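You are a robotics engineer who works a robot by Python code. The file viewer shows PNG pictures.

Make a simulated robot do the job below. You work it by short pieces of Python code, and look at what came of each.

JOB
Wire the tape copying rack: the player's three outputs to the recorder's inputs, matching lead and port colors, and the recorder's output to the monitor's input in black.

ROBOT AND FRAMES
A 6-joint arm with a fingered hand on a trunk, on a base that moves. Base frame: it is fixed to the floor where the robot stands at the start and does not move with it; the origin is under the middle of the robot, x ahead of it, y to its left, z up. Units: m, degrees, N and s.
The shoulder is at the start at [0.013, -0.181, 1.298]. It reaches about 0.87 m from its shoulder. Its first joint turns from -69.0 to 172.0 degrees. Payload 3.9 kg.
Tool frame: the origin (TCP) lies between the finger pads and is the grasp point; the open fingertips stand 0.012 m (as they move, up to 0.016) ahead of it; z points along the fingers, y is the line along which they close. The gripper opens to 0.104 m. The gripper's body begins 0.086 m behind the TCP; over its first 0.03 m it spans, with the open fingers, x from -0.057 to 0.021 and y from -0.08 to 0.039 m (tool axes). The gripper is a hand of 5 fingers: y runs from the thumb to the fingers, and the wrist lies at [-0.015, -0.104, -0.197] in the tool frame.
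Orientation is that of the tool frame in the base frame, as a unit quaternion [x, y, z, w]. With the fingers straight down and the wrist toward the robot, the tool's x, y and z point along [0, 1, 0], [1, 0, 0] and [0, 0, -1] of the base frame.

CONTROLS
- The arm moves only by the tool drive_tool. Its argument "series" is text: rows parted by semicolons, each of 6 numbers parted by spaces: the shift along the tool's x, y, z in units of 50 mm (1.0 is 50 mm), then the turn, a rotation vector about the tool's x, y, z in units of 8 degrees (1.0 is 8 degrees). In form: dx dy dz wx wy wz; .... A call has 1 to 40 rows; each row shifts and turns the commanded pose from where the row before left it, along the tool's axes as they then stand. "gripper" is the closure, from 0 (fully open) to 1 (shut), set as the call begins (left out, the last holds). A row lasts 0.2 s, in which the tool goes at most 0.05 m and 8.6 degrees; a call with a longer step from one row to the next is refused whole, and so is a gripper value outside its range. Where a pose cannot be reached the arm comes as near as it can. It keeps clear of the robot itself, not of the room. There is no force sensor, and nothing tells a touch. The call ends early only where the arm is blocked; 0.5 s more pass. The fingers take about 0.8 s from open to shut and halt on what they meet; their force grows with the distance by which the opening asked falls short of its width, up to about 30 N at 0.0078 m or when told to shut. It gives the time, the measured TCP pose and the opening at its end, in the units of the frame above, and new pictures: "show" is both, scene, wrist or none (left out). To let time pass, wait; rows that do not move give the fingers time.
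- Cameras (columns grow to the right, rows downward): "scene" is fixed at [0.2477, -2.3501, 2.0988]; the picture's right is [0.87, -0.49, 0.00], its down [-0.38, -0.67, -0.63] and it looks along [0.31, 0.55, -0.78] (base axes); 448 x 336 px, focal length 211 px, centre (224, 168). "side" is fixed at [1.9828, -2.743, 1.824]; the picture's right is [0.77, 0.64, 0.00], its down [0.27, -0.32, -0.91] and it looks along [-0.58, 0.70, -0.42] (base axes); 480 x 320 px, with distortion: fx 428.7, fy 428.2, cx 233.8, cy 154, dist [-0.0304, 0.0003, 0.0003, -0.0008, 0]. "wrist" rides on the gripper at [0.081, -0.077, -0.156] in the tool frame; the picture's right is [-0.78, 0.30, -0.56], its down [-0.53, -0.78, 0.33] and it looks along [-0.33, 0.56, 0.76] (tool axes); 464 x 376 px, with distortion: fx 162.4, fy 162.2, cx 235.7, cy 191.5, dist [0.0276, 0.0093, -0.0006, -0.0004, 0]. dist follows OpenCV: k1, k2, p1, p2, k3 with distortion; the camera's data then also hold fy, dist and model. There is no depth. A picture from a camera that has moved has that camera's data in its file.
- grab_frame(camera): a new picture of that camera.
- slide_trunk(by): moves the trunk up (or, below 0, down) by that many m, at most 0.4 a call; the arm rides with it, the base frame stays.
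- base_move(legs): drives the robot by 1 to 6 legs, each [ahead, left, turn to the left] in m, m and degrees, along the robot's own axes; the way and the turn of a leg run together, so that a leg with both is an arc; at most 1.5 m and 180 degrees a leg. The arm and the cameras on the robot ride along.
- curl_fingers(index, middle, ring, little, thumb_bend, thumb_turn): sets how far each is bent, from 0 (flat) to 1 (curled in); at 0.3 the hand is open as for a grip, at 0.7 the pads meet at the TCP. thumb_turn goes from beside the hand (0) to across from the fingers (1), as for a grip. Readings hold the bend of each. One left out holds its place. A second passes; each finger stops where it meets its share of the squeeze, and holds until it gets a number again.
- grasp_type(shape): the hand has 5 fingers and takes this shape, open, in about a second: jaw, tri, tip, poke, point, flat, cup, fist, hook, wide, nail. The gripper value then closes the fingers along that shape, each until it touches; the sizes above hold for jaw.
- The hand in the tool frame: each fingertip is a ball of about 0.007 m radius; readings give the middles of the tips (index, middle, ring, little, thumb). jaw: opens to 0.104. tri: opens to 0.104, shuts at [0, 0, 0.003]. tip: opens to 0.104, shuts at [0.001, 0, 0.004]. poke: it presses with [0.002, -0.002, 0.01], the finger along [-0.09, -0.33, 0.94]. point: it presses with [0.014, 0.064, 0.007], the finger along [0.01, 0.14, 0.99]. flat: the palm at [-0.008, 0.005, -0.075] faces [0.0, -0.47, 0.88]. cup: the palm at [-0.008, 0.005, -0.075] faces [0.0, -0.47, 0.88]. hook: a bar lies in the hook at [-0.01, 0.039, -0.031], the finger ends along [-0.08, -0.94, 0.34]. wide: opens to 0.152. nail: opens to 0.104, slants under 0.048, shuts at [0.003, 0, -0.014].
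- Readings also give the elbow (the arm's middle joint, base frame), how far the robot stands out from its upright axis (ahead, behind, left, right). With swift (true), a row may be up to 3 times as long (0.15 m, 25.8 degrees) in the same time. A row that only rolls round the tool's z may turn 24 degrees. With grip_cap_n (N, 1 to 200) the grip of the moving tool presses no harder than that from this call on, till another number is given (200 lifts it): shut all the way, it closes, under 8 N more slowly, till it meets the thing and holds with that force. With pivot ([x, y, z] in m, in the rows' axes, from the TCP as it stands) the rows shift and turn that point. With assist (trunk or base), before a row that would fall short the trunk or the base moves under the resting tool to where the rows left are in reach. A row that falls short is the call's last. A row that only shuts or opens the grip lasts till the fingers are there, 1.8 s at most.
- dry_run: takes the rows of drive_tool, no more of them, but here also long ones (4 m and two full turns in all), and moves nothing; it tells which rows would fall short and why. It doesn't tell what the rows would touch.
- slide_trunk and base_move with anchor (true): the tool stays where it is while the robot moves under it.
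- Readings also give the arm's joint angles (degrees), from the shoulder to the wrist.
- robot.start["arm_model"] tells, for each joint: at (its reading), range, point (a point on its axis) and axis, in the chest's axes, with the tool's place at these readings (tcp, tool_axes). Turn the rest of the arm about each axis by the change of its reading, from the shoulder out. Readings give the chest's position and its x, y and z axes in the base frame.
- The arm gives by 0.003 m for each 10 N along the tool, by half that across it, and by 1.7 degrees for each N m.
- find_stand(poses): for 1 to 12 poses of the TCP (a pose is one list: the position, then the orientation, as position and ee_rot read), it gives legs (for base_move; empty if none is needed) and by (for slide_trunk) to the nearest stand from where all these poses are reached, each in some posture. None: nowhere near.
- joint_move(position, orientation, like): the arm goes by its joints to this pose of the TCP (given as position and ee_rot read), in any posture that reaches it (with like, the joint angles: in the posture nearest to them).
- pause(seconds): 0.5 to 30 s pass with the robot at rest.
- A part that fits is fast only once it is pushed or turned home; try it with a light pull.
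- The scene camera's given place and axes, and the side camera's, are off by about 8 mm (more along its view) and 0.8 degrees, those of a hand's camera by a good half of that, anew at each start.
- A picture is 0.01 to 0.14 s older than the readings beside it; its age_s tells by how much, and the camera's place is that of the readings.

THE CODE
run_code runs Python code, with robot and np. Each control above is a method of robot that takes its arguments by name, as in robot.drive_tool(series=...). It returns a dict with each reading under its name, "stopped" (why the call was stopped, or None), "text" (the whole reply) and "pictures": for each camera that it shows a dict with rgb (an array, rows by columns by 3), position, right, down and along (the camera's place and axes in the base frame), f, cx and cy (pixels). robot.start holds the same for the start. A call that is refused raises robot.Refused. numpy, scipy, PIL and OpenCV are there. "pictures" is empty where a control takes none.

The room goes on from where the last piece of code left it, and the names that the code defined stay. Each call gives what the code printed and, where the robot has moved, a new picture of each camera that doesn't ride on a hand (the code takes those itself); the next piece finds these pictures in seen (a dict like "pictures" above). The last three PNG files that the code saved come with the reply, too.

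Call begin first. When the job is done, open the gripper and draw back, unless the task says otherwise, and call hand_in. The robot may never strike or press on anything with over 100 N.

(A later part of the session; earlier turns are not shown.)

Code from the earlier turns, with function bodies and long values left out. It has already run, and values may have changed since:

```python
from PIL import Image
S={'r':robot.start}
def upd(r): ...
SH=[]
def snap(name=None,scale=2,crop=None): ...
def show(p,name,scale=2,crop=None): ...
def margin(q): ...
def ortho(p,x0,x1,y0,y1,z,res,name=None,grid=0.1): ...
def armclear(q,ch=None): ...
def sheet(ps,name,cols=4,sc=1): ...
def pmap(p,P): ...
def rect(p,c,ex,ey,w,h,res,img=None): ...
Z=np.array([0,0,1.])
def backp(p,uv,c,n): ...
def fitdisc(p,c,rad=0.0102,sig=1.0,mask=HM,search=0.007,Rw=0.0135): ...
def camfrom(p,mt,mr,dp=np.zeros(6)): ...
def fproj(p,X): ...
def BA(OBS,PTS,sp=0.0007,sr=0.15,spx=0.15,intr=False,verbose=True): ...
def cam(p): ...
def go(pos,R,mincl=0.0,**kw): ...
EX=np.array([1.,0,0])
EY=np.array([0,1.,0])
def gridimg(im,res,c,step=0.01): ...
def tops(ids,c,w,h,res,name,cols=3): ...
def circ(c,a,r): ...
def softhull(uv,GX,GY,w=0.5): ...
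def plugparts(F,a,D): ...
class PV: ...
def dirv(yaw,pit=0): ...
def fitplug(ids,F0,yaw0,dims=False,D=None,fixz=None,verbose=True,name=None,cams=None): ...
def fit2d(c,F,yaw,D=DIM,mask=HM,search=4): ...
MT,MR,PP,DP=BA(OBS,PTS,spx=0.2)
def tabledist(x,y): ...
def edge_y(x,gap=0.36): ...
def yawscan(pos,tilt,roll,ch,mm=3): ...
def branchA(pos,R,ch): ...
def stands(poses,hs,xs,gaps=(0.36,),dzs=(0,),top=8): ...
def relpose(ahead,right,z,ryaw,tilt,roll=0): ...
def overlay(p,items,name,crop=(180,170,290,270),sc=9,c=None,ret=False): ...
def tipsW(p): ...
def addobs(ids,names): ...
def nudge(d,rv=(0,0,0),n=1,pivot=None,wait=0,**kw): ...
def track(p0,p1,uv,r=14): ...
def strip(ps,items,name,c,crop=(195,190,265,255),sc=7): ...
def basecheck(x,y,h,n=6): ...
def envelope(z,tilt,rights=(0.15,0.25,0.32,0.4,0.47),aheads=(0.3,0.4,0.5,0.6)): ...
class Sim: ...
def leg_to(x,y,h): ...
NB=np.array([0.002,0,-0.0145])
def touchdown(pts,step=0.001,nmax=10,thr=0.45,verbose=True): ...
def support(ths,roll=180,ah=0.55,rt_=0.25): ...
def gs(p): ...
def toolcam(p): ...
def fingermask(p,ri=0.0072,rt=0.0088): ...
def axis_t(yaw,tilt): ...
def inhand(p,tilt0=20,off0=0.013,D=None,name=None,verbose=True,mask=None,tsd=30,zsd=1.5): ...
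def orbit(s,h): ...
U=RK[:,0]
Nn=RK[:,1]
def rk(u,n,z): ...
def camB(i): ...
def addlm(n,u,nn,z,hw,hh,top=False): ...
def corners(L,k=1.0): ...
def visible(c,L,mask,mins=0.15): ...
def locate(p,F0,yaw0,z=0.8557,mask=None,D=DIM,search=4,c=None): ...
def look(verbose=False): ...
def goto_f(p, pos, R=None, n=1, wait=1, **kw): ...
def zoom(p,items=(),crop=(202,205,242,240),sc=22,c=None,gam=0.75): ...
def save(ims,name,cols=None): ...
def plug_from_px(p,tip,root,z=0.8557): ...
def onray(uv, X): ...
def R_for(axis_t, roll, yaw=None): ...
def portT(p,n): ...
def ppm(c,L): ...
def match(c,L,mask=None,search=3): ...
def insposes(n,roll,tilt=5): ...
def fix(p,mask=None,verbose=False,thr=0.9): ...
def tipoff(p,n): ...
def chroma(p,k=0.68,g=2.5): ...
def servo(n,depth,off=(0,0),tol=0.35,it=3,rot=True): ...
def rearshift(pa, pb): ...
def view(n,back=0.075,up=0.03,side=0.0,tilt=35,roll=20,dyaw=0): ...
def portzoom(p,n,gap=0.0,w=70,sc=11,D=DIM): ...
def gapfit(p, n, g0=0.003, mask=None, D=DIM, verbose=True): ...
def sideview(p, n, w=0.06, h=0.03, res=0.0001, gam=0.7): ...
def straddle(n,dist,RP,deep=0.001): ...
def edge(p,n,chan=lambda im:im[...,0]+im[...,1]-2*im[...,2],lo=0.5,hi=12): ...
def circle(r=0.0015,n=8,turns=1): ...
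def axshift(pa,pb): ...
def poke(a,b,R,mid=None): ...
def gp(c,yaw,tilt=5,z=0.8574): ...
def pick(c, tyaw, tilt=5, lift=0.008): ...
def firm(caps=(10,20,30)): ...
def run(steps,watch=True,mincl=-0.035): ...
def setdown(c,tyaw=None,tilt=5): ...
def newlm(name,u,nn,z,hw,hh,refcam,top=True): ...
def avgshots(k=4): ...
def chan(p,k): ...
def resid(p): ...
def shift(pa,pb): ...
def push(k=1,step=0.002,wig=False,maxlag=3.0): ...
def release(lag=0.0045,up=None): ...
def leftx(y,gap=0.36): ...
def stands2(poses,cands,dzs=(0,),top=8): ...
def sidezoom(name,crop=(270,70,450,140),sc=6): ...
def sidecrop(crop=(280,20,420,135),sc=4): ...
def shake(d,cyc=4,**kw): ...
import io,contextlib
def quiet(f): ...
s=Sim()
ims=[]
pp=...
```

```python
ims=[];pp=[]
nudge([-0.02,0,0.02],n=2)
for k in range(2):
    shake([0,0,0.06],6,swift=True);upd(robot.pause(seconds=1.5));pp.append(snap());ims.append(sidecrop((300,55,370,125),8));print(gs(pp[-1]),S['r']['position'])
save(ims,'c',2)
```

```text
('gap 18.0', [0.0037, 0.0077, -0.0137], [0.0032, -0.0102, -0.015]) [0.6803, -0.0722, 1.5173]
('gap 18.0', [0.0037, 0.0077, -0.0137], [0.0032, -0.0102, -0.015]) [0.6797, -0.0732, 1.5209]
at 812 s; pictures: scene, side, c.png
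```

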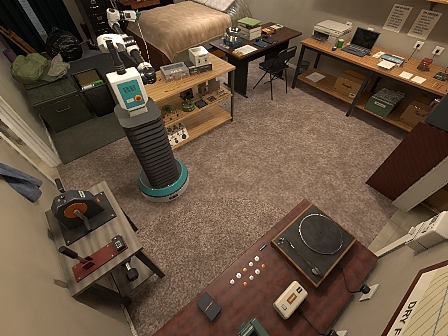

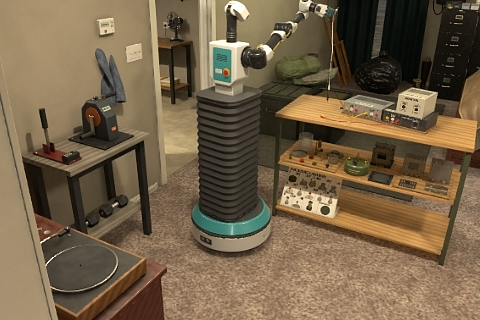

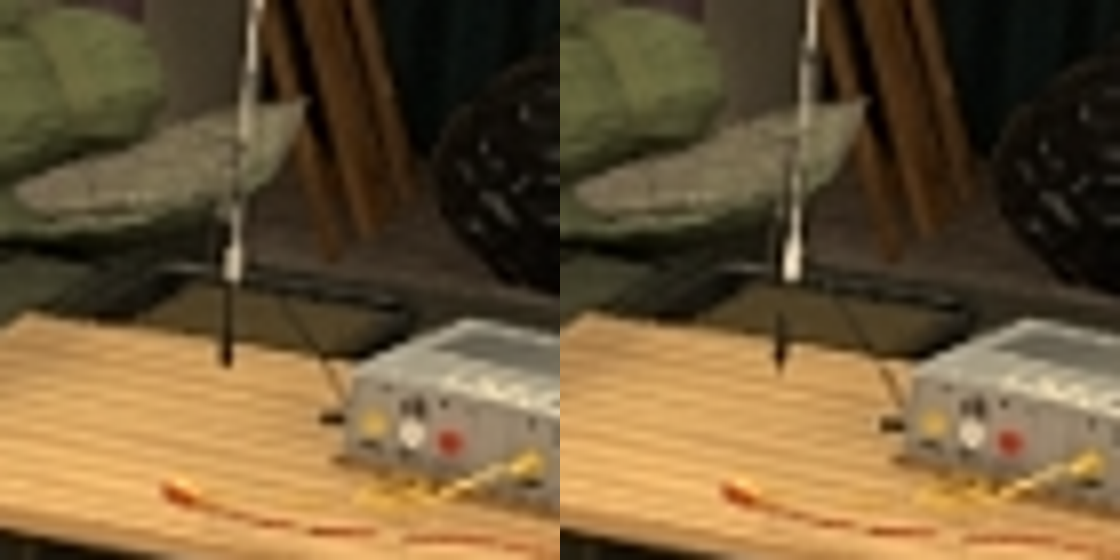

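```python
ims=[];pp=[]
s=Sim();s.arm(*gp([0.65,-0.09],70,75,z=1.47))
run(s.steps)
for k in range(2):
    r=shake([0,0,0.085],6,swift=True);upd(robot.pause(seconds=1.5));pp.append(snap());ims.append(sidecrop((300,55,370,125),8));print(gs(pp[-1]),S['r']['position'],r['text'][:0])
save(ims,'c',2)
```

```text
arm m 18 cl 0.321 [ 74  -5  71 -63 -85 112] tcp [ 0.655 -0.077  1.464] base [ 0.33  -0.724 92.   ] gap 0.389 ahead/right [0.63 0.35]
arm 817.3 [0.654, -0.077, 1.4642] [0.3305, -0.7238, 92.0] gap 17.9 [ 75  -5   0  70 -63 -85 112]
('gap 18.6', [0.004, 0.0083, -0.013], [0.0032, -0.0102, -0.015]) [0.6555, -0.0782, 1.4646] 
('gap 18.8', [0.004, 0.0083, -0.013], [0.0017, -0.0102, -0.0151]) [0.6539, -0.0777, 1.4648]
at 827 s; pictures: scene, side, c.png
```

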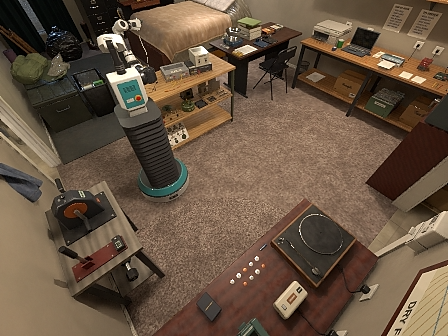

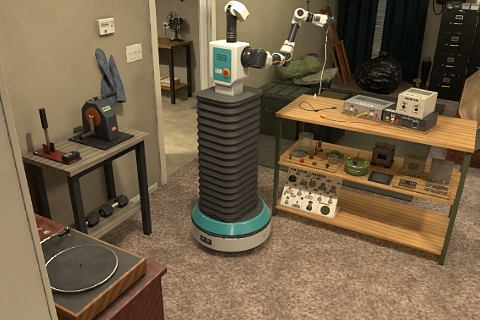

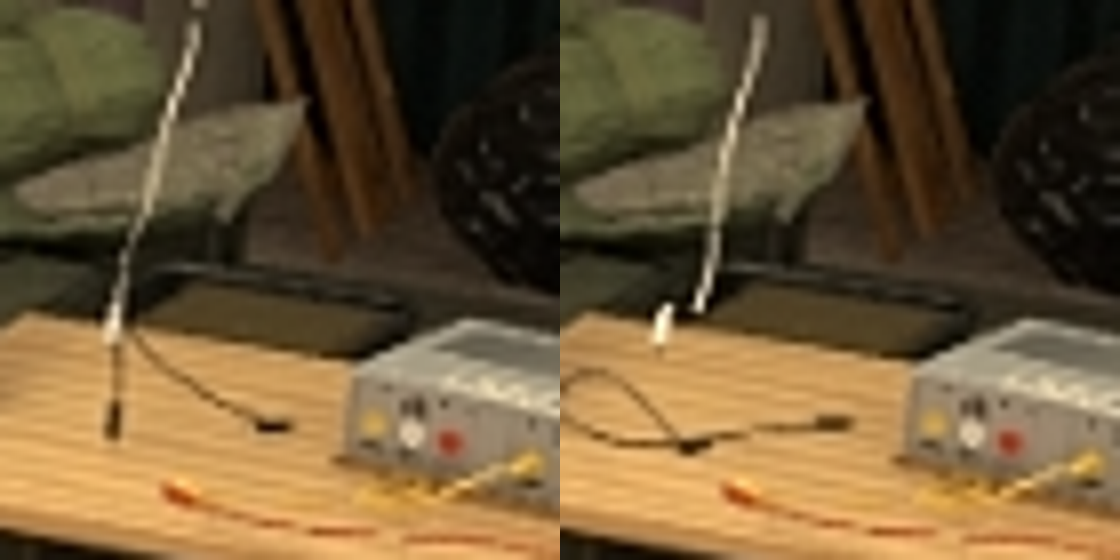

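```python
s=Sim();s.arm(*gp([0.70,-0.10],110,65,z=1.46)).arm(*gp([0.72,-0.11],135,50,z=1.45))
run(s.steps);upd(robot.pause(seconds=1.5));p=snap();show(p,'b',2);ortho(cam(p),0.3,1.1,-0.36,0.28,0.853,0.0008,'a',0.05);Image.fromarray(sidecrop((275,20,400,135),7)).save('c.png')
```

```text
arm m 20 cl 0.31 [ 72  17  91  -3 -95  81] tcp [ 0.696 -0.088  1.452] base [ 0.33  -0.724 92.   ] gap 0.389 ahead/right [0.62 0.39]
arm m 12 cl 0.322 [  80   28   81   26 -103   59] tcp [ 0.713 -0.103  1.439] base [ 0.33  -0.724 92.   ] gap 0.389 ahead/right [0.61 0.4 ]
arm 833.0 [0.6978, -0.088, 1.4525] [0.3306, -0.7238, 92.0] gap 19.7 [ 74  16   0  91  -4 -95  80]
arm 834.8 [0.7118, -0.1028, 1.4377] [0.3305, -0.7238, 92.0] gap 19.7 [  81   27    0   81   25 -103   59]
at 837 s; pictures: scene, side, b.png, a.png, c.png
```

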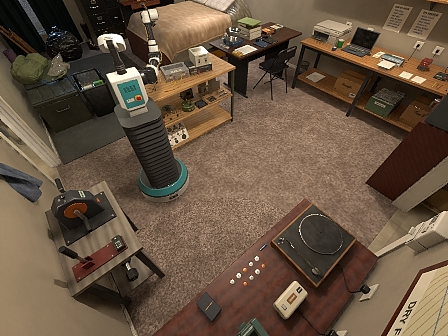

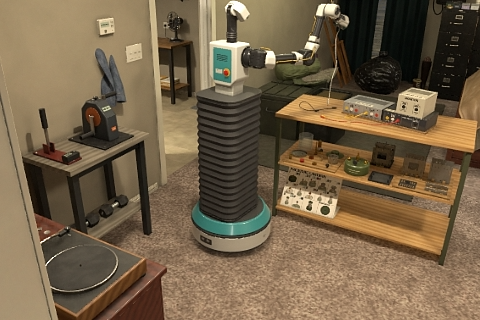

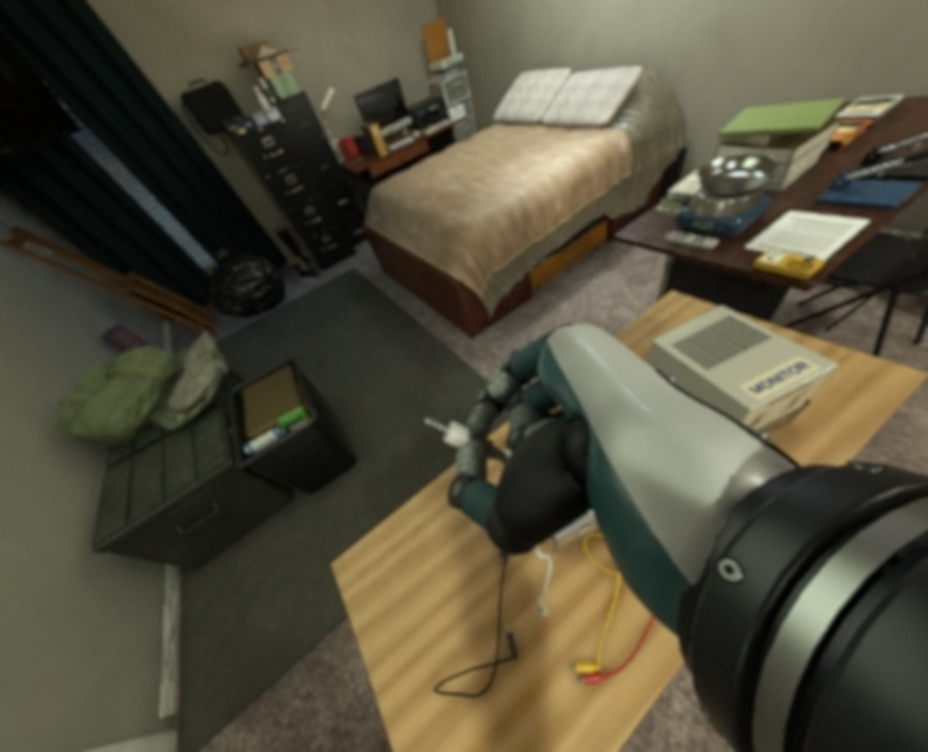

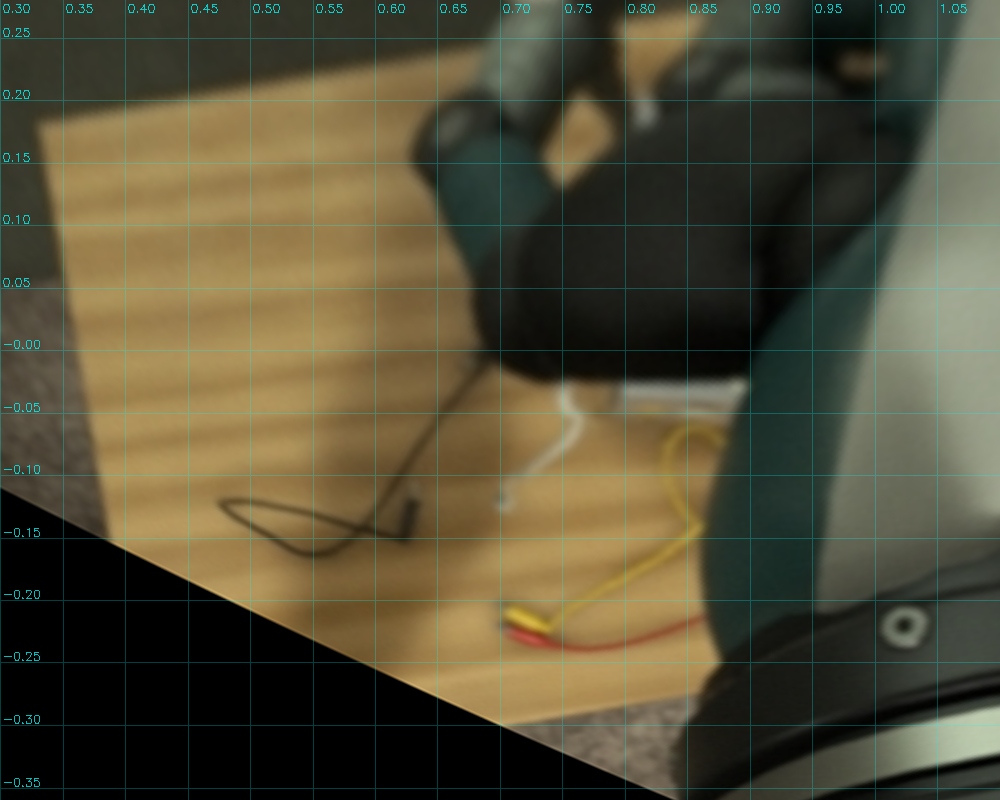

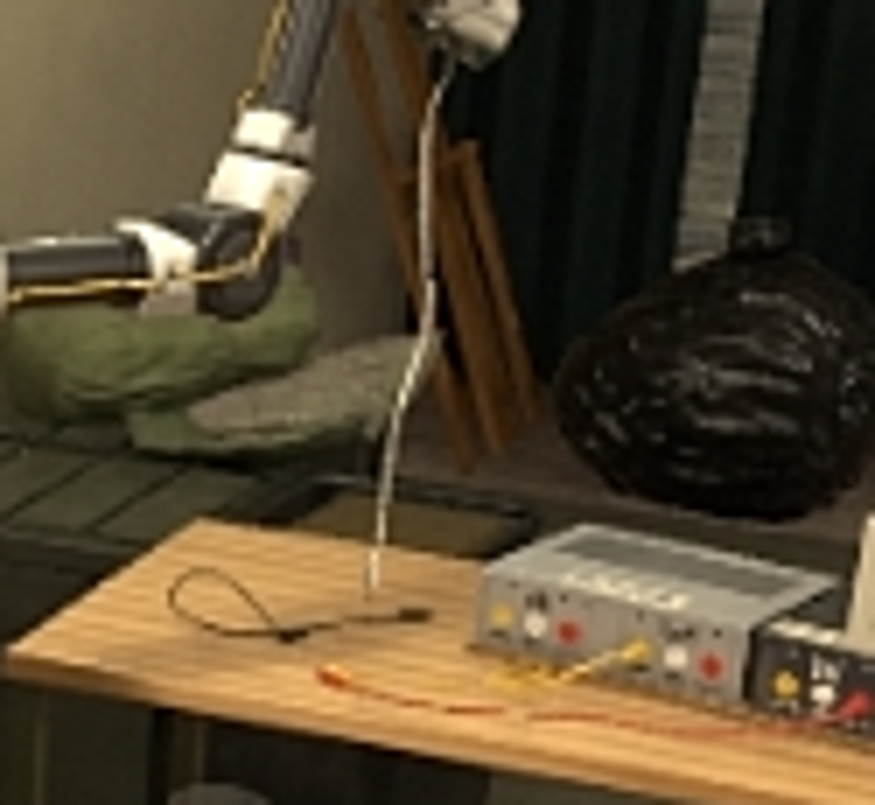

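```python
s=Sim();s.arm(*gp([0.725,-0.125],120,55,z=1.42)).base(0.45,-0.715,95,True).arm(*gp([0.75,-0.13],115,55,z=1.385)).arm(*gp([0.84,-0.14],105,50,z=1.33)).base(0.58,-0.70,98,True).arm(*gp([0.96,-0.16],95,40,z=1.24)).arm(*gp([1.06,-0.18],90,28,z=1.12)).base(0.64,-0.665,100,True).arm(*gp([1.11,-0.185],88,15,z=1.02))
ims=[]
if s.ok:
    for stp in s.steps:
        run([(stp[0],stp[1],stp[2],dict(step=0.015) if stp[0]=='arm' else {})])
        if stp[0]=='arm': ims.append(sidecrop((290,40,410,135),3))
save(ims,'c',3)
```

```text
arm m 12 cl 0.317 [  69   28   95   15 -102   74] tcp [ 0.72  -0.116  1.41 ] base [ 0.33  -0.724 92.   ] gap 0.389 ahead/right [0.59 0.41]
anch m 4 cl 0.295 [  69   12  105   -4 -111   73] tcp [ 0.72  -0.116  1.41 ] base [ 0.45  -0.715 95.   ] gap 0.371 ahead/right [0.57 0.32]
arm m 4 cl 0.265 [  62   15  109   -5 -110   76] tcp [ 0.745 -0.12   1.375] base [ 0.45  -0.715 95.   ] gap 0.371 ahead/right [0.57 0.35]
arm m 6 cl 0.255 [  52   29  108    0 -107   83] tcp [ 0.837 -0.131  1.319] base [ 0.45  -0.715 95.   ] gap 0.371 ahead/right [0.55 0.44]
anch m 2 cl 0.226 [  55    4  114  -30 -113   72] tcp [ 0.837 -0.131  1.319] base [ 0.58 -0.7  98.  ] gap 0.377 ahead/right [0.53 0.33]
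arm FAIL at 0.42857142857142855
Traceback (most recent call last):
  File "code158", line 7, in <module>
    save(ims,'c',3)
    ~~~~^^^^^^^^^^^
  File "code74", line 11, in save
    Image.fromarray(np.vstack([np.hstack(ims[i:i+cols]) for i in range(0,len(ims),cols)])).save(name+'.png')
                    ~~~~~~~~~^^^^^^^^^^^^^^^^^^^^^^^^^^^^^^^^^^^^^^^^^^^^^^^^^^^^^^^^^^^^
ValueError: need at least one array to concatenate
at 837 s; pictures: none, as the robot has not moved
```

```python
s=Sim();s.arm(*gp([0.725,-0.125],120,70,z=1.42)).base(0.43,-0.76,92,True).arm(*gp([0.75,-0.13],115,68,z=1.385)).arm(*gp([0.84,-0.14],105,62,z=1.33)).base(0.58,-0.75,92,True).arm(*gp([0.96,-0.16],100,55,z=1.24)).arm(*gp([1.06,-0.18],95,42,z=1.12)).base(0.66,-0.68,97,True).arm(*gp([1.11,-0.185],90,25,z=1.02))
ims=[]
if s.ok:
    for stp in s.steps:
        run([(stp[0],stp[1],stp[2],dict(step=0.015) if stp[0]=='arm' else {})])
        if stp[0]=='arm': ims.append(sidecrop((290,40,410,135),3))
    save(ims,'c',3)
```

```text
arm m 14 cl 0.294 [ 58  35 104  24 -87  90] tcp [ 0.719 -0.114  1.413] base [ 0.33  -0.724 92.   ] gap 0.389 ahead/right [0.6  0.41]
anch m 25 cl 0.283 [ 63  13 101   2 -90  83] tcp [ 0.719 -0.114  1.413] base [ 0.43 -0.76 92.  ] gap 0.415 ahead/right [0.64 0.31]
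arm m 25 cl 0.268 [ 58  14 103  -1 -89  85] tcp [ 0.745 -0.118  1.378] base [ 0.43 -0.76 92.  ] gap 0.415 ahead/right [0.63 0.34]
arm m 26 cl 0.267 [ 51  25 100  -1 -87  90] tcp [ 0.837 -0.129  1.321] base [ 0.43 -0.76 92.  ] gap 0.415 ahead/right [0.62 0.43]
anch m 19 cl 0.244 [ 53  -4 105 -29 -92  82] tcp [ 0.837 -0.129  1.321] base [ 0.58 -0.75 92.  ] gap 0.426 ahead/right [0.61 0.28]
arm m 22 cl 0.219 [ 39  18 108 -13 -91  90] tcp [ 0.958 -0.149  1.23 ] base [ 0.58 -0.75 92.  ] gap 0.426 ahead/right [0.59 0.4 ]
arm m 24 cl 0.102 [ 27  33  99  -3 -85  97] tcp [ 1.059 -0.172  1.108] base [ 0.58 -0.75 92.  ] gap 0.426 ahead/right [0.56 0.5 ]
anch m 16 cl 0.102 [  7  42 125  -1 -99 113] tcp [ 1.059 -0.172  1.108] base [ 0.66 -0.68 97.  ] gap 0.37 ahead/right [0.46 0.46]
arm m 15 cl 0.079 [  8  38 109  -2 -99 106] tcp [ 1.11  -0.181  1.006] base [ 0.66 -0.68 97.  ] gap 0.37 ahead/right [0.44 0.51]
arm 839.5 [0.7188, -0.1148, 1.414] [0.3305, -0.7238, 92.0] gap 19.7 [ 60  33   0 104  22 -88  89]
base 842.6 [0.7173, -0.1142, 1.4138] [0.4296, -0.7617, 91.8] gap 19.7 [ 64  11   0 100   1 -90  82]
arm 843.8 [0.7453, -0.1199, 1.378] [0.4295, -0.7616, 91.8] gap 19.7 [ 59  14   0 102  -2 -90  84]
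arm 846.1 [0.8364, -0.1278, 1.3211] [0.4295, -0.7616, 91.8] gap 19.7 [ 53  24   0 100  -2 -87  88]
base 850.0 [0.8346, -0.1284, 1.322] [0.5791, -0.7539, 92.3] gap 19.7 [ 54  -5   0 104 -31 -91  81]
arm 852.8 [0.9593, -0.1502, 1.2284] [0.579, -0.7539, 92.3] gap 18.9 [ 40  18   0 108 -13 -92  90]
arm 855.5 [1.0596, -0.1715, 1.1089] [0.579, -0.7539, 92.3] gap 18.9 [ 28  32   0  99  -4 -86  97]
base 858.5 [1.0593, -0.1735, 1.1112] [0.6613, -0.6798, 96.6] gap 18.9 [  10   40    0  126   -3 -101  111]
arm 861.1 [1.1101, -0.179, 1.0045] [0.6613, -0.6799, 96.6] gap 18.9 [   9   37    0  109   -4 -100  104]
at 861 s; pictures: scene, side, c.png
```

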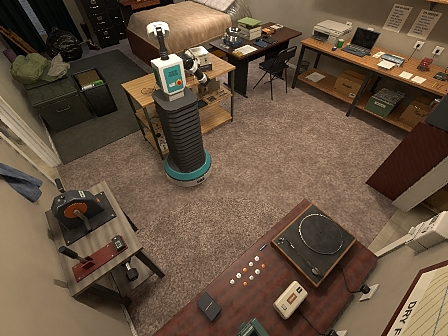

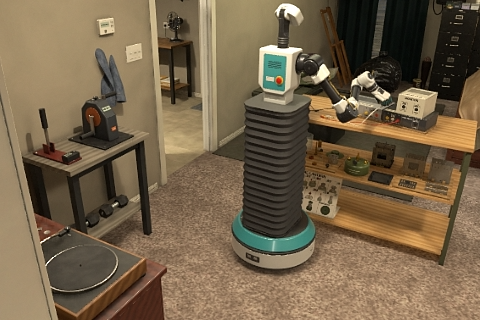

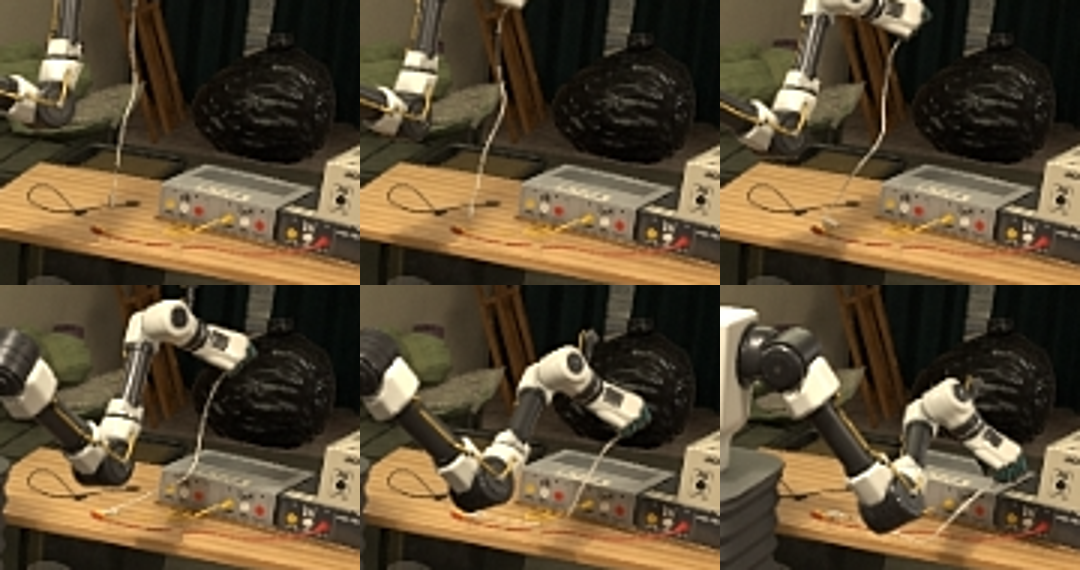

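```python
n='rIw';TT=np.array([0.031,-0.003,-0.0096]);RI=R_for(axis_t(np.radians(-1.5),np.radians(6.5)),-25)
s=Sim();s.base(0.64,-0.665,100,True).arm(PP[n]-Nn*0.06+Z*0.06-RI@TT,RI).arm(PP[n]-Nn*0.04+Z*0.015-RI@TT,RI)
run(s.steps);p=look(True);print(tipoff(p,n))
F_,a_=inhand(p,6,0.014,tsd=0.3,zsd=0.5)
save([zoom(p,[(F_,a_)],crop=(208,200,258,238),sc=12),zoom(p,[],crop=(208,200,258,238),sc=12)],'a');show(p,'b',2)
```

```text
anch m 16 cl 0.077 [-11  62 115  17 -93 129] tcp [ 1.11  -0.179  1.004] base [  0.64   -0.665 100.   ] gap 0.352 ahead/right [0.4  0.55]
arm m 15 cl 0.06 [ 15  27  79 -36 -96  95] tcp [ 1.143 -0.168  0.945] base [  0.64   -0.665 100.   ] gap 0.352 ahead/right [0.4  0.58]
arm m 20 cl 0.02 [ 18  24  66 -40 -88 100] tcp [ 1.145 -0.148  0.9  ] base [  0.64   -0.665 100.   ] gap 0.352 ahead/right [0.42 0.59]
base 863.1 [1.1118, -0.1795, 1.0049] [0.6385, -0.6653, 100.1] gap 18.9 [-13  66   0 117  19 -92 133]
arm 865.8 [1.1432, -0.1673, 0.9453] [0.6385, -0.6654, 100.1] gap 18.9 [ 15  27   0  81 -36 -96  94]
arm 866.9 [1.1437, -0.1475, 0.8998] [0.6385, -0.6653, 100.1] gap 18.4 [ 18  24   0  68 -40 -89 100]
fix 334 5 dp [-0.4  0.8 -0.3] [-0.02 -0.03 -0.01] med px 0.07
[ -1.  -40.6  15.7]
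334 along 17.2 y -1.7 out 1.4 yaw 12.7 tilt 6.0 sd [0.2 0.3 0.5 0.5 0.3] rms 13.9 tip [ 0.0326  0.0035 -0.0099]
at 868 s; pictures: scene, side, a.png, b.png
```

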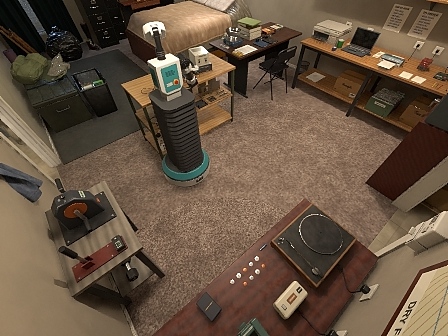

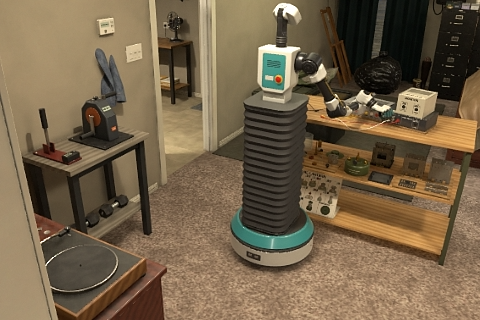

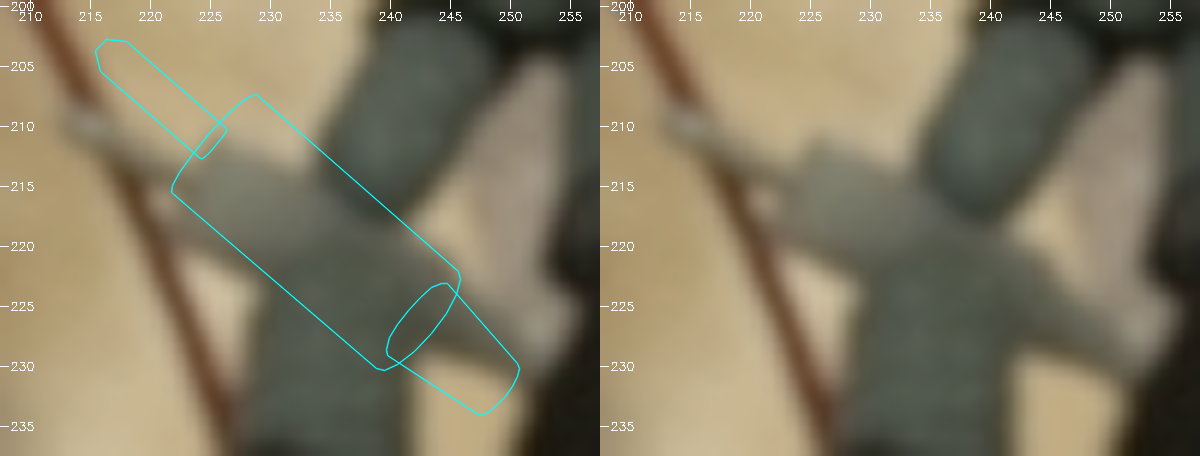

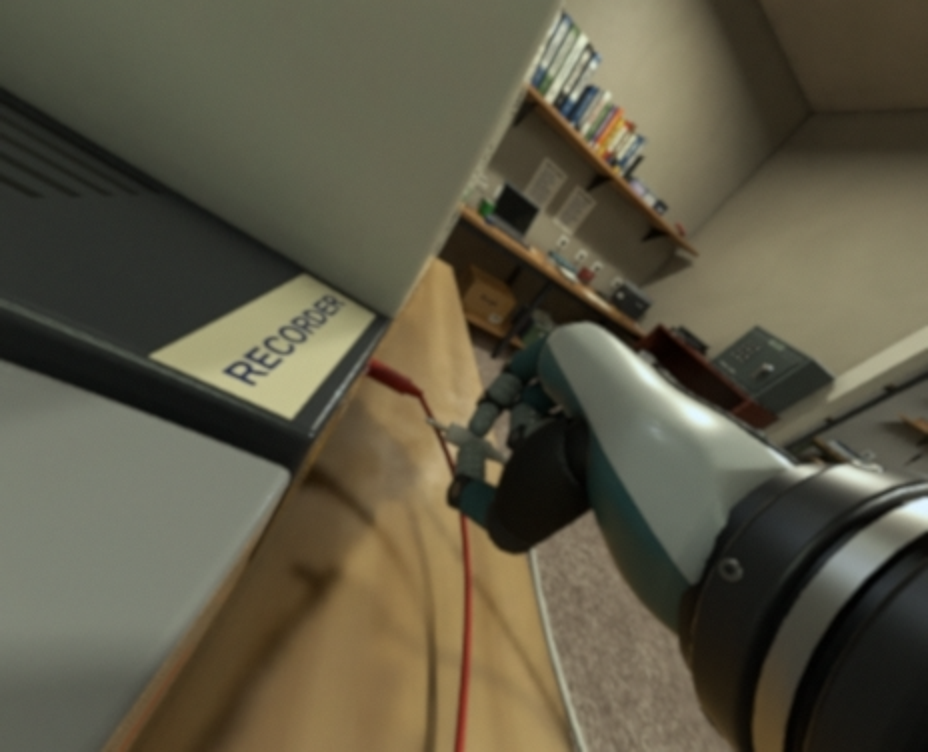

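```python
s=Sim();s.arm(*gp([1.12,-0.175],100,15,z=0.93))
run(s.steps);p=look(True);show(p,'b',2);ortho(p['fix'],0.85,1.35,-0.30,-0.03,0.853,0.0005,'a',0.05);
```

```text
arm m 26 cl 0.022 [ -4  46 100   8 -84 103] tcp [ 1.12  -0.173  0.915] base [  0.638  -0.665 100.1  ] gap 0.352 ahead/right [0.4  0.56]
arm 870.3 [1.1192, -0.1731, 0.9139] [0.6385, -0.6653, 100.1] gap 18.8 [ -3  46   0 101   7 -86 103]
fix 336 19 dp [0.2 0.4 0.7] [ 0.18 -0.09 -0.11] med px 0.08
at 871 s; pictures: scene, side, b.png, a.png
```

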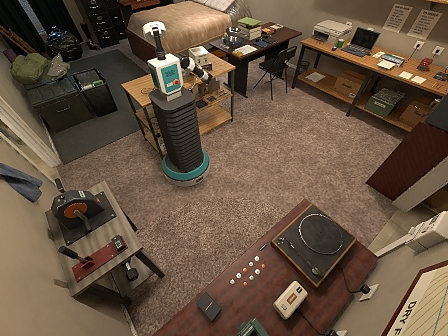

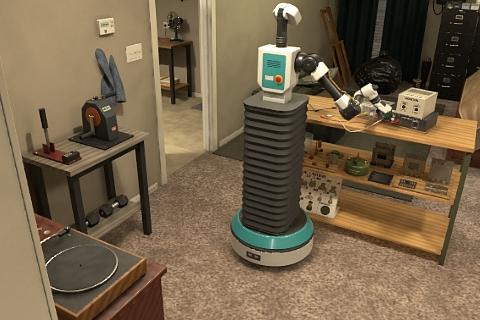

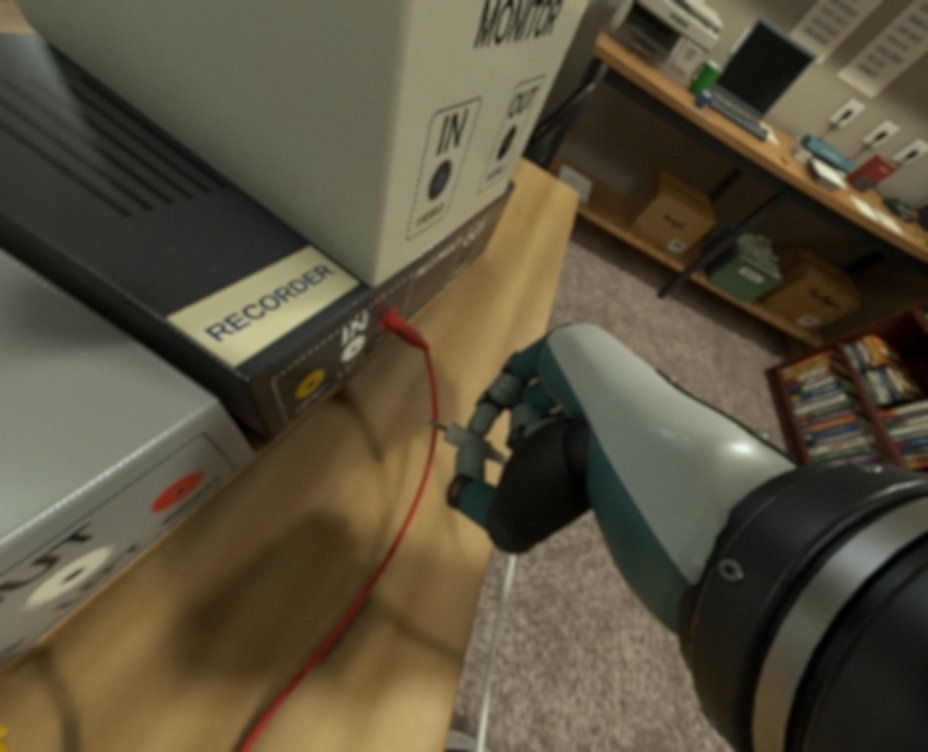

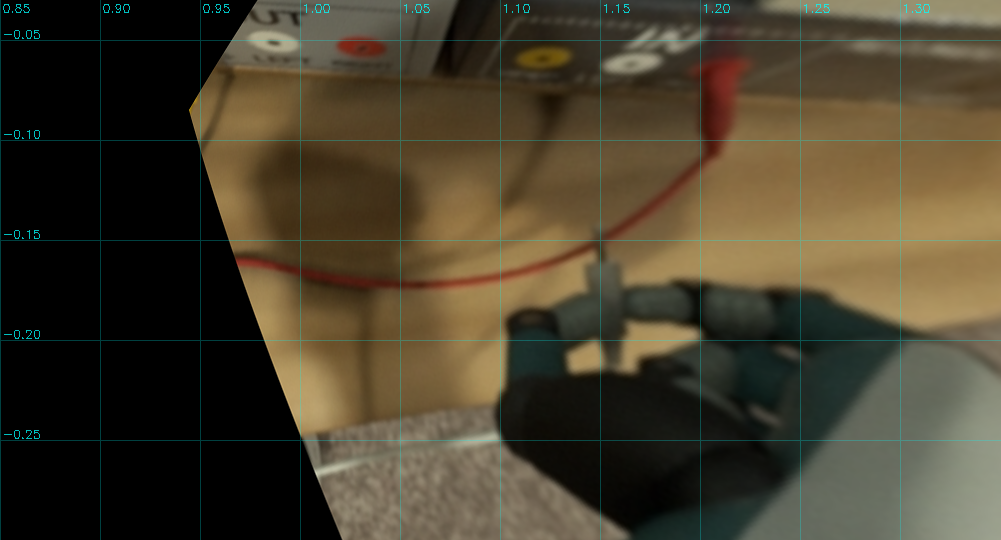

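```python
s=Sim();s.arm(*gp([1.045,-0.128],84,6,z=0.905)).arm(*gp([1.045,-0.128],84,6,z=0.872))
run(s.steps);p=look(True)
goto_f(p,np.array([1.045,-0.128,0.8605])-p['fR']@NB,None,n=4,wait=1);p1=look()
upd(robot.drive_tool(series='0 0 0 0 0 0;0 0 0 0 0 0',gripper=1,grip_cap_n=5));pa=snap()
nudge([0,0,-0.002],n=2,wait=1);pb=snap()
upd(robot.drive_tool(series='0 0 0 0 0 0',gripper=0.78));p2=look(True);print(gs(p2))
save([zoom(q,crop=(200,190,270,250),sc=8) for q in (p1,pa,pb,p2)],'a',2);show(p2,'b',2)
```

```text
arm m 16 cl 0.01 [ 23  21  76 -19 -99  97] tcp [ 1.045 -0.128  0.89 ] base [  0.638  -0.665 100.1  ] gap 0.352 ahead/right [0.46 0.49]
arm m 16 cl -0.023 [ 22  19  71 -19 -94  99] tcp [ 1.045 -0.128  0.857] base [  0.638  -0.665 100.1  ] gap 0.352 ahead/right [0.46 0.49]
arm 872.5 [1.0459, -0.1266, 0.8906] [0.6385, -0.6653, 100.1] gap 18.8 [  24   20    0   76  -20 -100   96]
arm 873.7 [1.0455, -0.1309, 0.8569] [0.6385, -0.6653, 100.1] gap 18.8 [ 22  19   0  72 -20 -95  99]
fix 339 5 dp [-1.3  1.7 -0.3] [-0.05 -0.11  0.02] med px 0.05
fix 343 5 dp [-0.6 -0.6  0.8] [ 0.04 -0.18 -0.07] med px 0.06
('gap 37.3', [0.0018, 0.0185, -0.0142], [0.0026, -0.0188, -0.0149])
at 880 s; pictures: scene, side, a.png, b.png
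```

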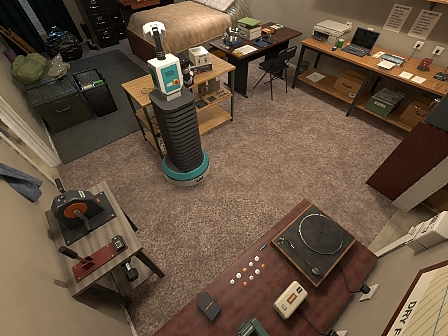

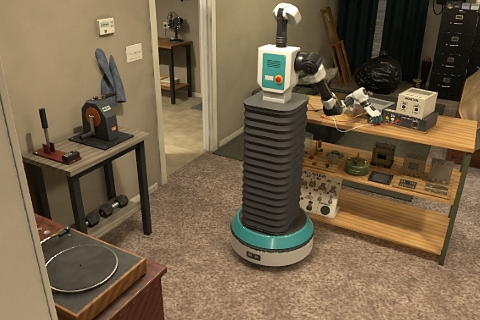

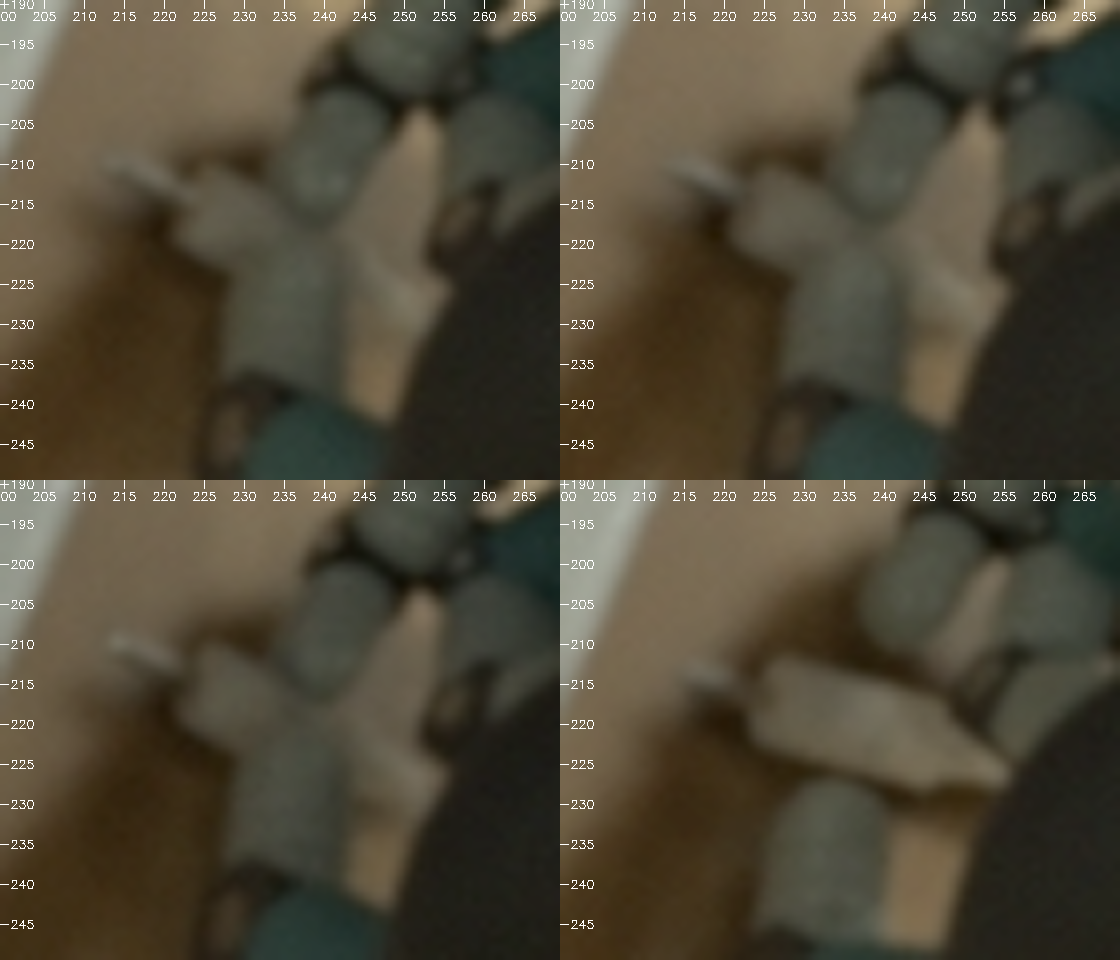

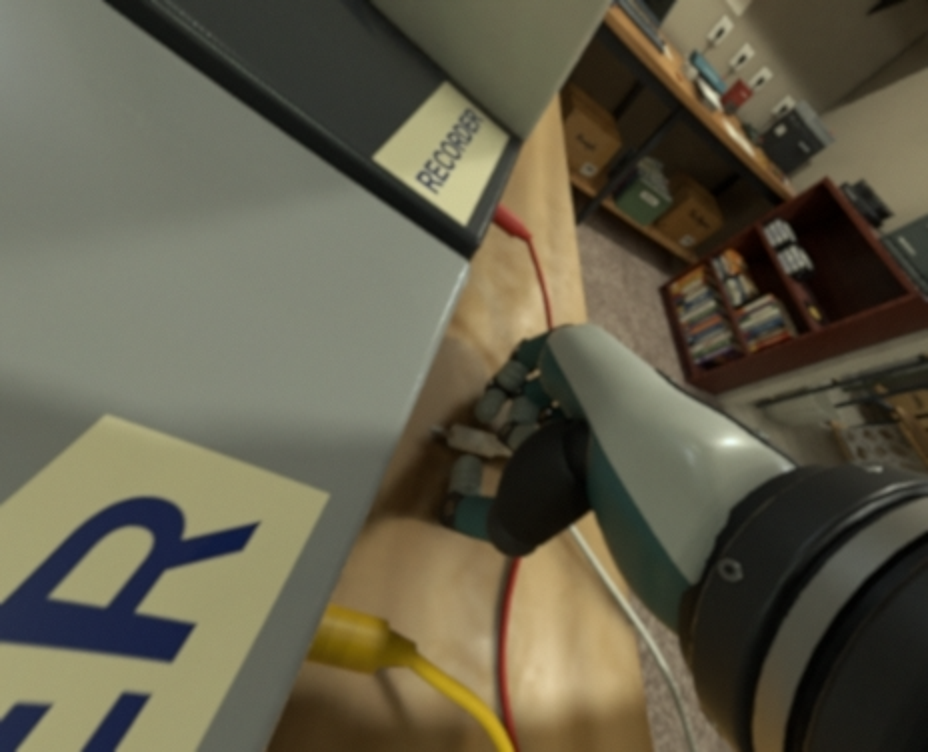

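```python
nudge([0,0,0.012],n=2);nudge([0,0,0.02],n=2)
go(*gp([1.045,-0.16],90,20,z=0.895),-0.03);va=look(True)
go(*gp([1.03,-0.165],130,15,z=0.90),-0.03);vb=look(True)
ims=[gridimg(rect(q['fix'],[1.042,-0.128,0.8557],EX,EY,0.07,0.09,0.00018),0.00018,[1.042,-0.128]) for q in (p2,va,vb)]
save(ims,'a');show(vb,'b',2)
```

```text
fix 344 16 dp [-0.4 -0.3  0.7] [ 0.08  0.09 -0.12] med px 0.09
fix 345 25 dp [-0.7 -0.9 -0.5] [0.13 0.11 0.09] med px 0.12
at 885 s; pictures: scene, side, a.png, b.png
```

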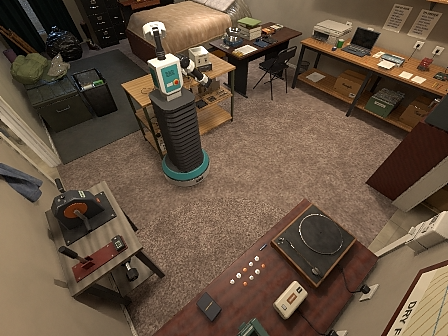

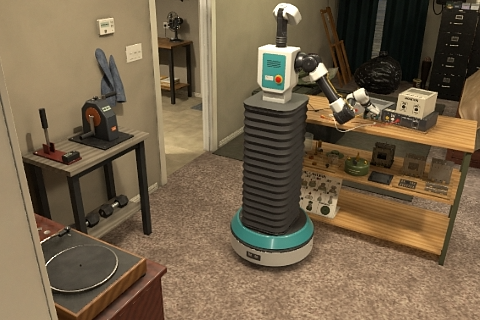

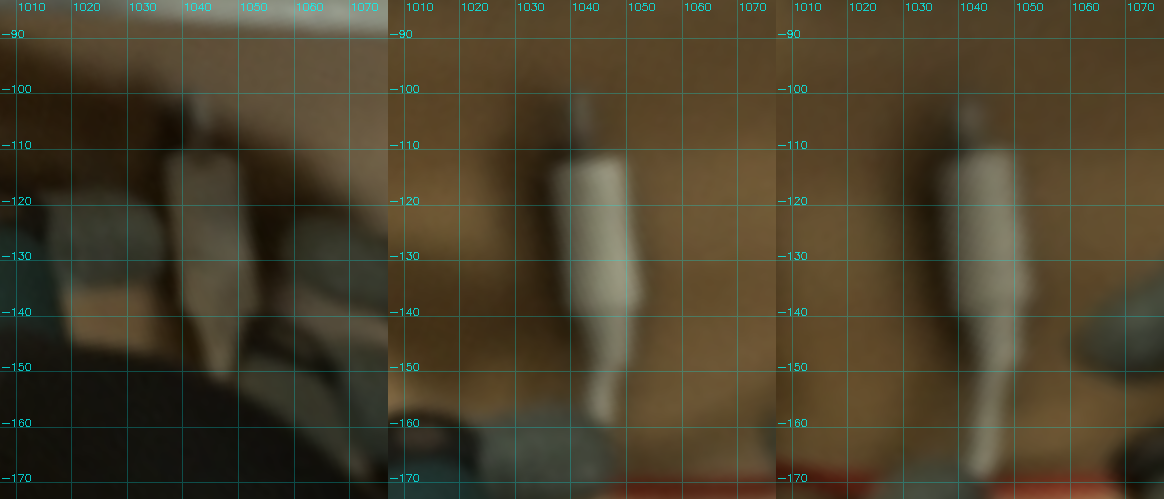

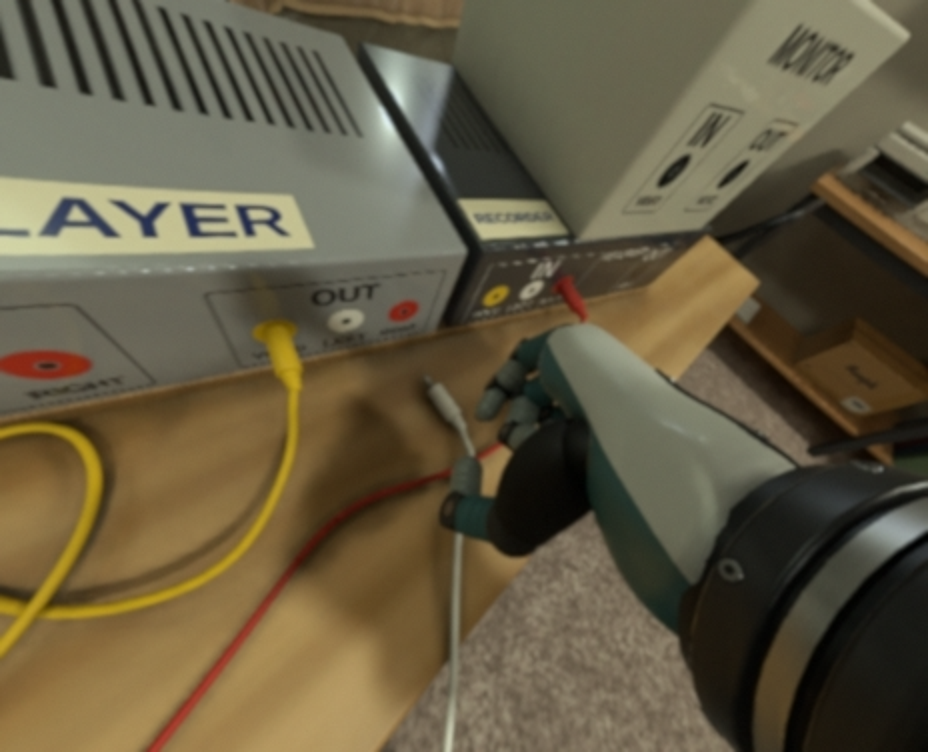

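```python
yw=92;F=np.array([1.043,-0.1115,0.8557]);c_=F-dirv(np.radians(yw))*0.0155
go(*gp(c_,yw,1,z=0.885),-0.04);p=look(True)
ps=list(pick(c_,yw,tilt=1))
ps.append(firm())
save([zoom(q,crop=(200,190,270,250),sc=8) for q in ps],'a',2)
```

```text
fix 346 6 dp [-0.6 -1.4  1.3] [ 0.05 -0.12 -0.11] med px 0.05
fix 347 5 dp [-0.   0.6  1.1] [ 0.   -0.07 -0.07] med px 0.09
hover err [-1.2 -0.1  0.5]
('gap 25.1', [0.0043, 0.0118, -0.015], [0.0029, -0.0132, -0.016])
('gap 23.1', [0.0017, 0.0094, -0.014], [0.0019, -0.0137, -0.0152])
10 ('gap 21.0', [0.0038, 0.0089, -0.0137], [0.0032, -0.012, -0.0152])
20 ('gap 20.6', [0.0038, 0.0089, -0.0137], [0.0026, -0.0115, -0.0161])
30 ('gap 19.6', [0.0038, 0.0089, -0.0137], [0.0027, -0.0105, -0.0162])
at 896 s; pictures: scene, side, a.png
```

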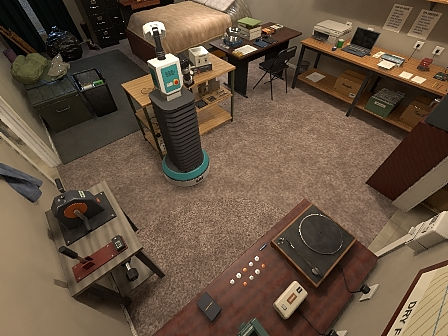

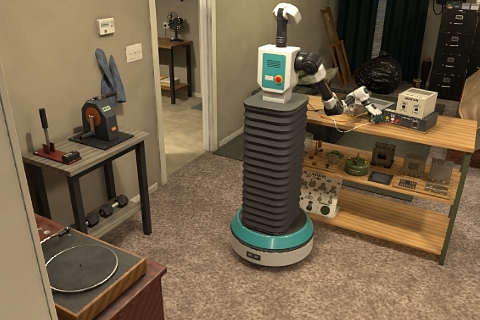

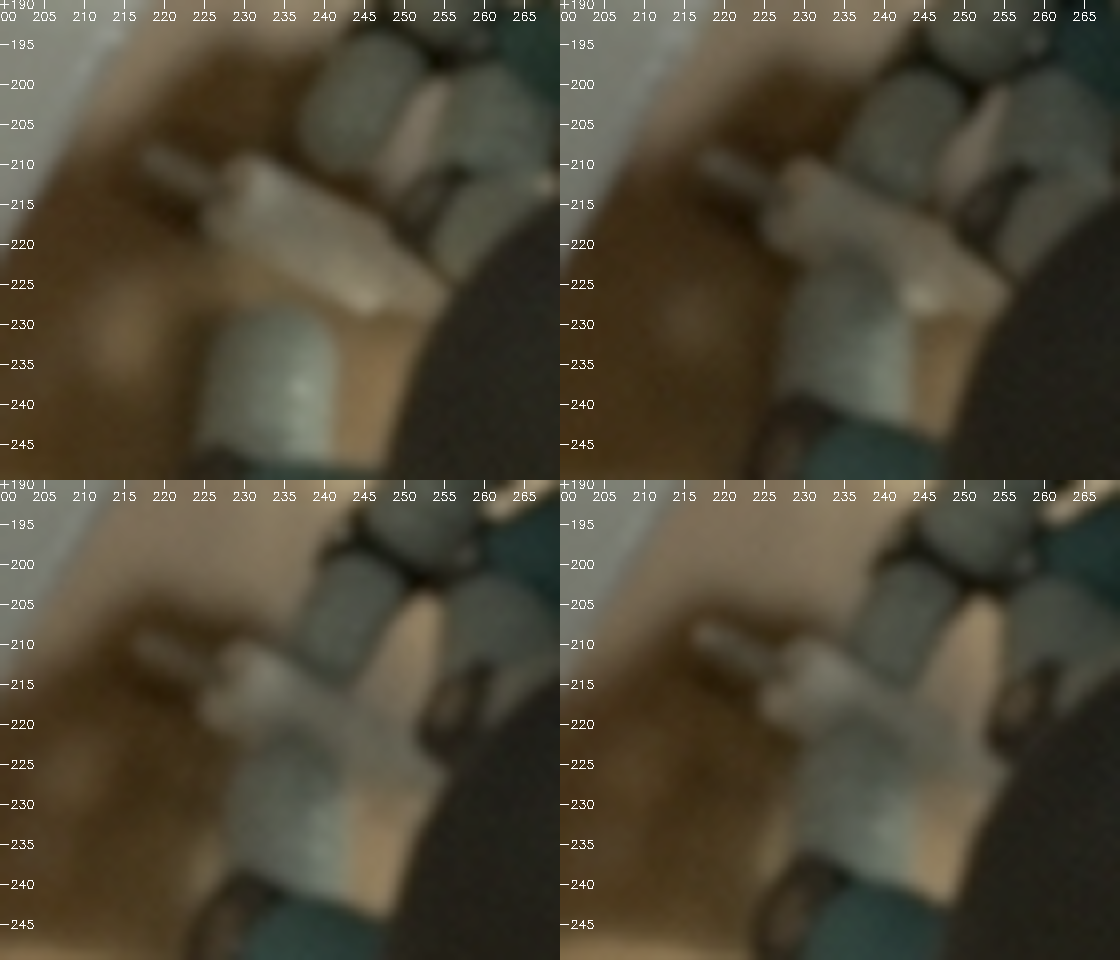

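```python
s=Sim();s.arm(*gp([1.06,-0.135],88,5,z=0.91)).arm(PP[n]-Nn*0.05+Z*0.022-U*0.015-RI@TT,RI)
run(s.steps);pA=look(True);print(tipoff(pA,n))
go(PP[n]-Nn*0.022+Z*0.004-RI@TT,RI,-0.03);p=look(True);print(tipoff(p,n))
for q in (pA,p):
    F_,a_=inhand(chroma(q),6.5,0.013,tsd=0.3,zsd=0.5)
save([zoom(pA,[(F_,a_)],crop=(208,200,258,238),sc=12),zoom(p,[(F_,a_)],crop=(208,200,258,238),sc=12),zoom(SH[235],[(F_,a_)],crop=(208,200,258,238),sc=12),zoom(p,[],crop=(208,200,258,238),sc=12)],'a',2);show(p,'b',2)
```

```text
arm m 16 cl -0.026 [ 21  24  79 -15 -99  93] tcp [ 1.06  -0.136  0.895] base [  0.638  -0.665 100.1  ] gap 0.352 ahead/right [0.45 0.51]
arm m 17 cl 0.016 [ 16  23  71 -40 -91  99] tcp [ 1.129 -0.157  0.907] base [  0.638  -0.665 100.1  ] gap 0.352 ahead/right [0.41 0.57]
arm 896.7 [1.0618, -0.1372, 0.8945] [0.6385, -0.6654, 100.1] gap 19.4 [  20   24    0   81  -16 -100   92]
arm 898.3 [1.1273, -0.1564, 0.9075] [0.6385, -0.6654, 100.1] gap 19.4 [ 17  23   0  73 -40 -92  98]
fix 356 5 dp [ 0.1 -0.2  0.8] [ 0.03 -0.06  0.04] med px 0.05
[-17. -50.  23.]
fix 357 5 dp [-0.6  1.5  1. ] [ 0.   -0.07 -0.04] med px 0.07
[  0.4 -22.6   4.5]
356 along 13.9 y -0.8 out 1.5 yaw -2.0 tilt 6.4 sd [0.2 0.2 0.4 0.5 0.3] rms 6.9 tip [ 0.0303 -0.0021 -0.0104]
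357 along 10.2 y 2.8 out 1.1 yaw -5.4 tilt 6.5 sd [0.3 0.3 0.5 0.8 0.3] rms 6.4 tip [ 0.0265  0.0002 -0.0112]
at 900 s; pictures: scene, side, a.png, b.png
```

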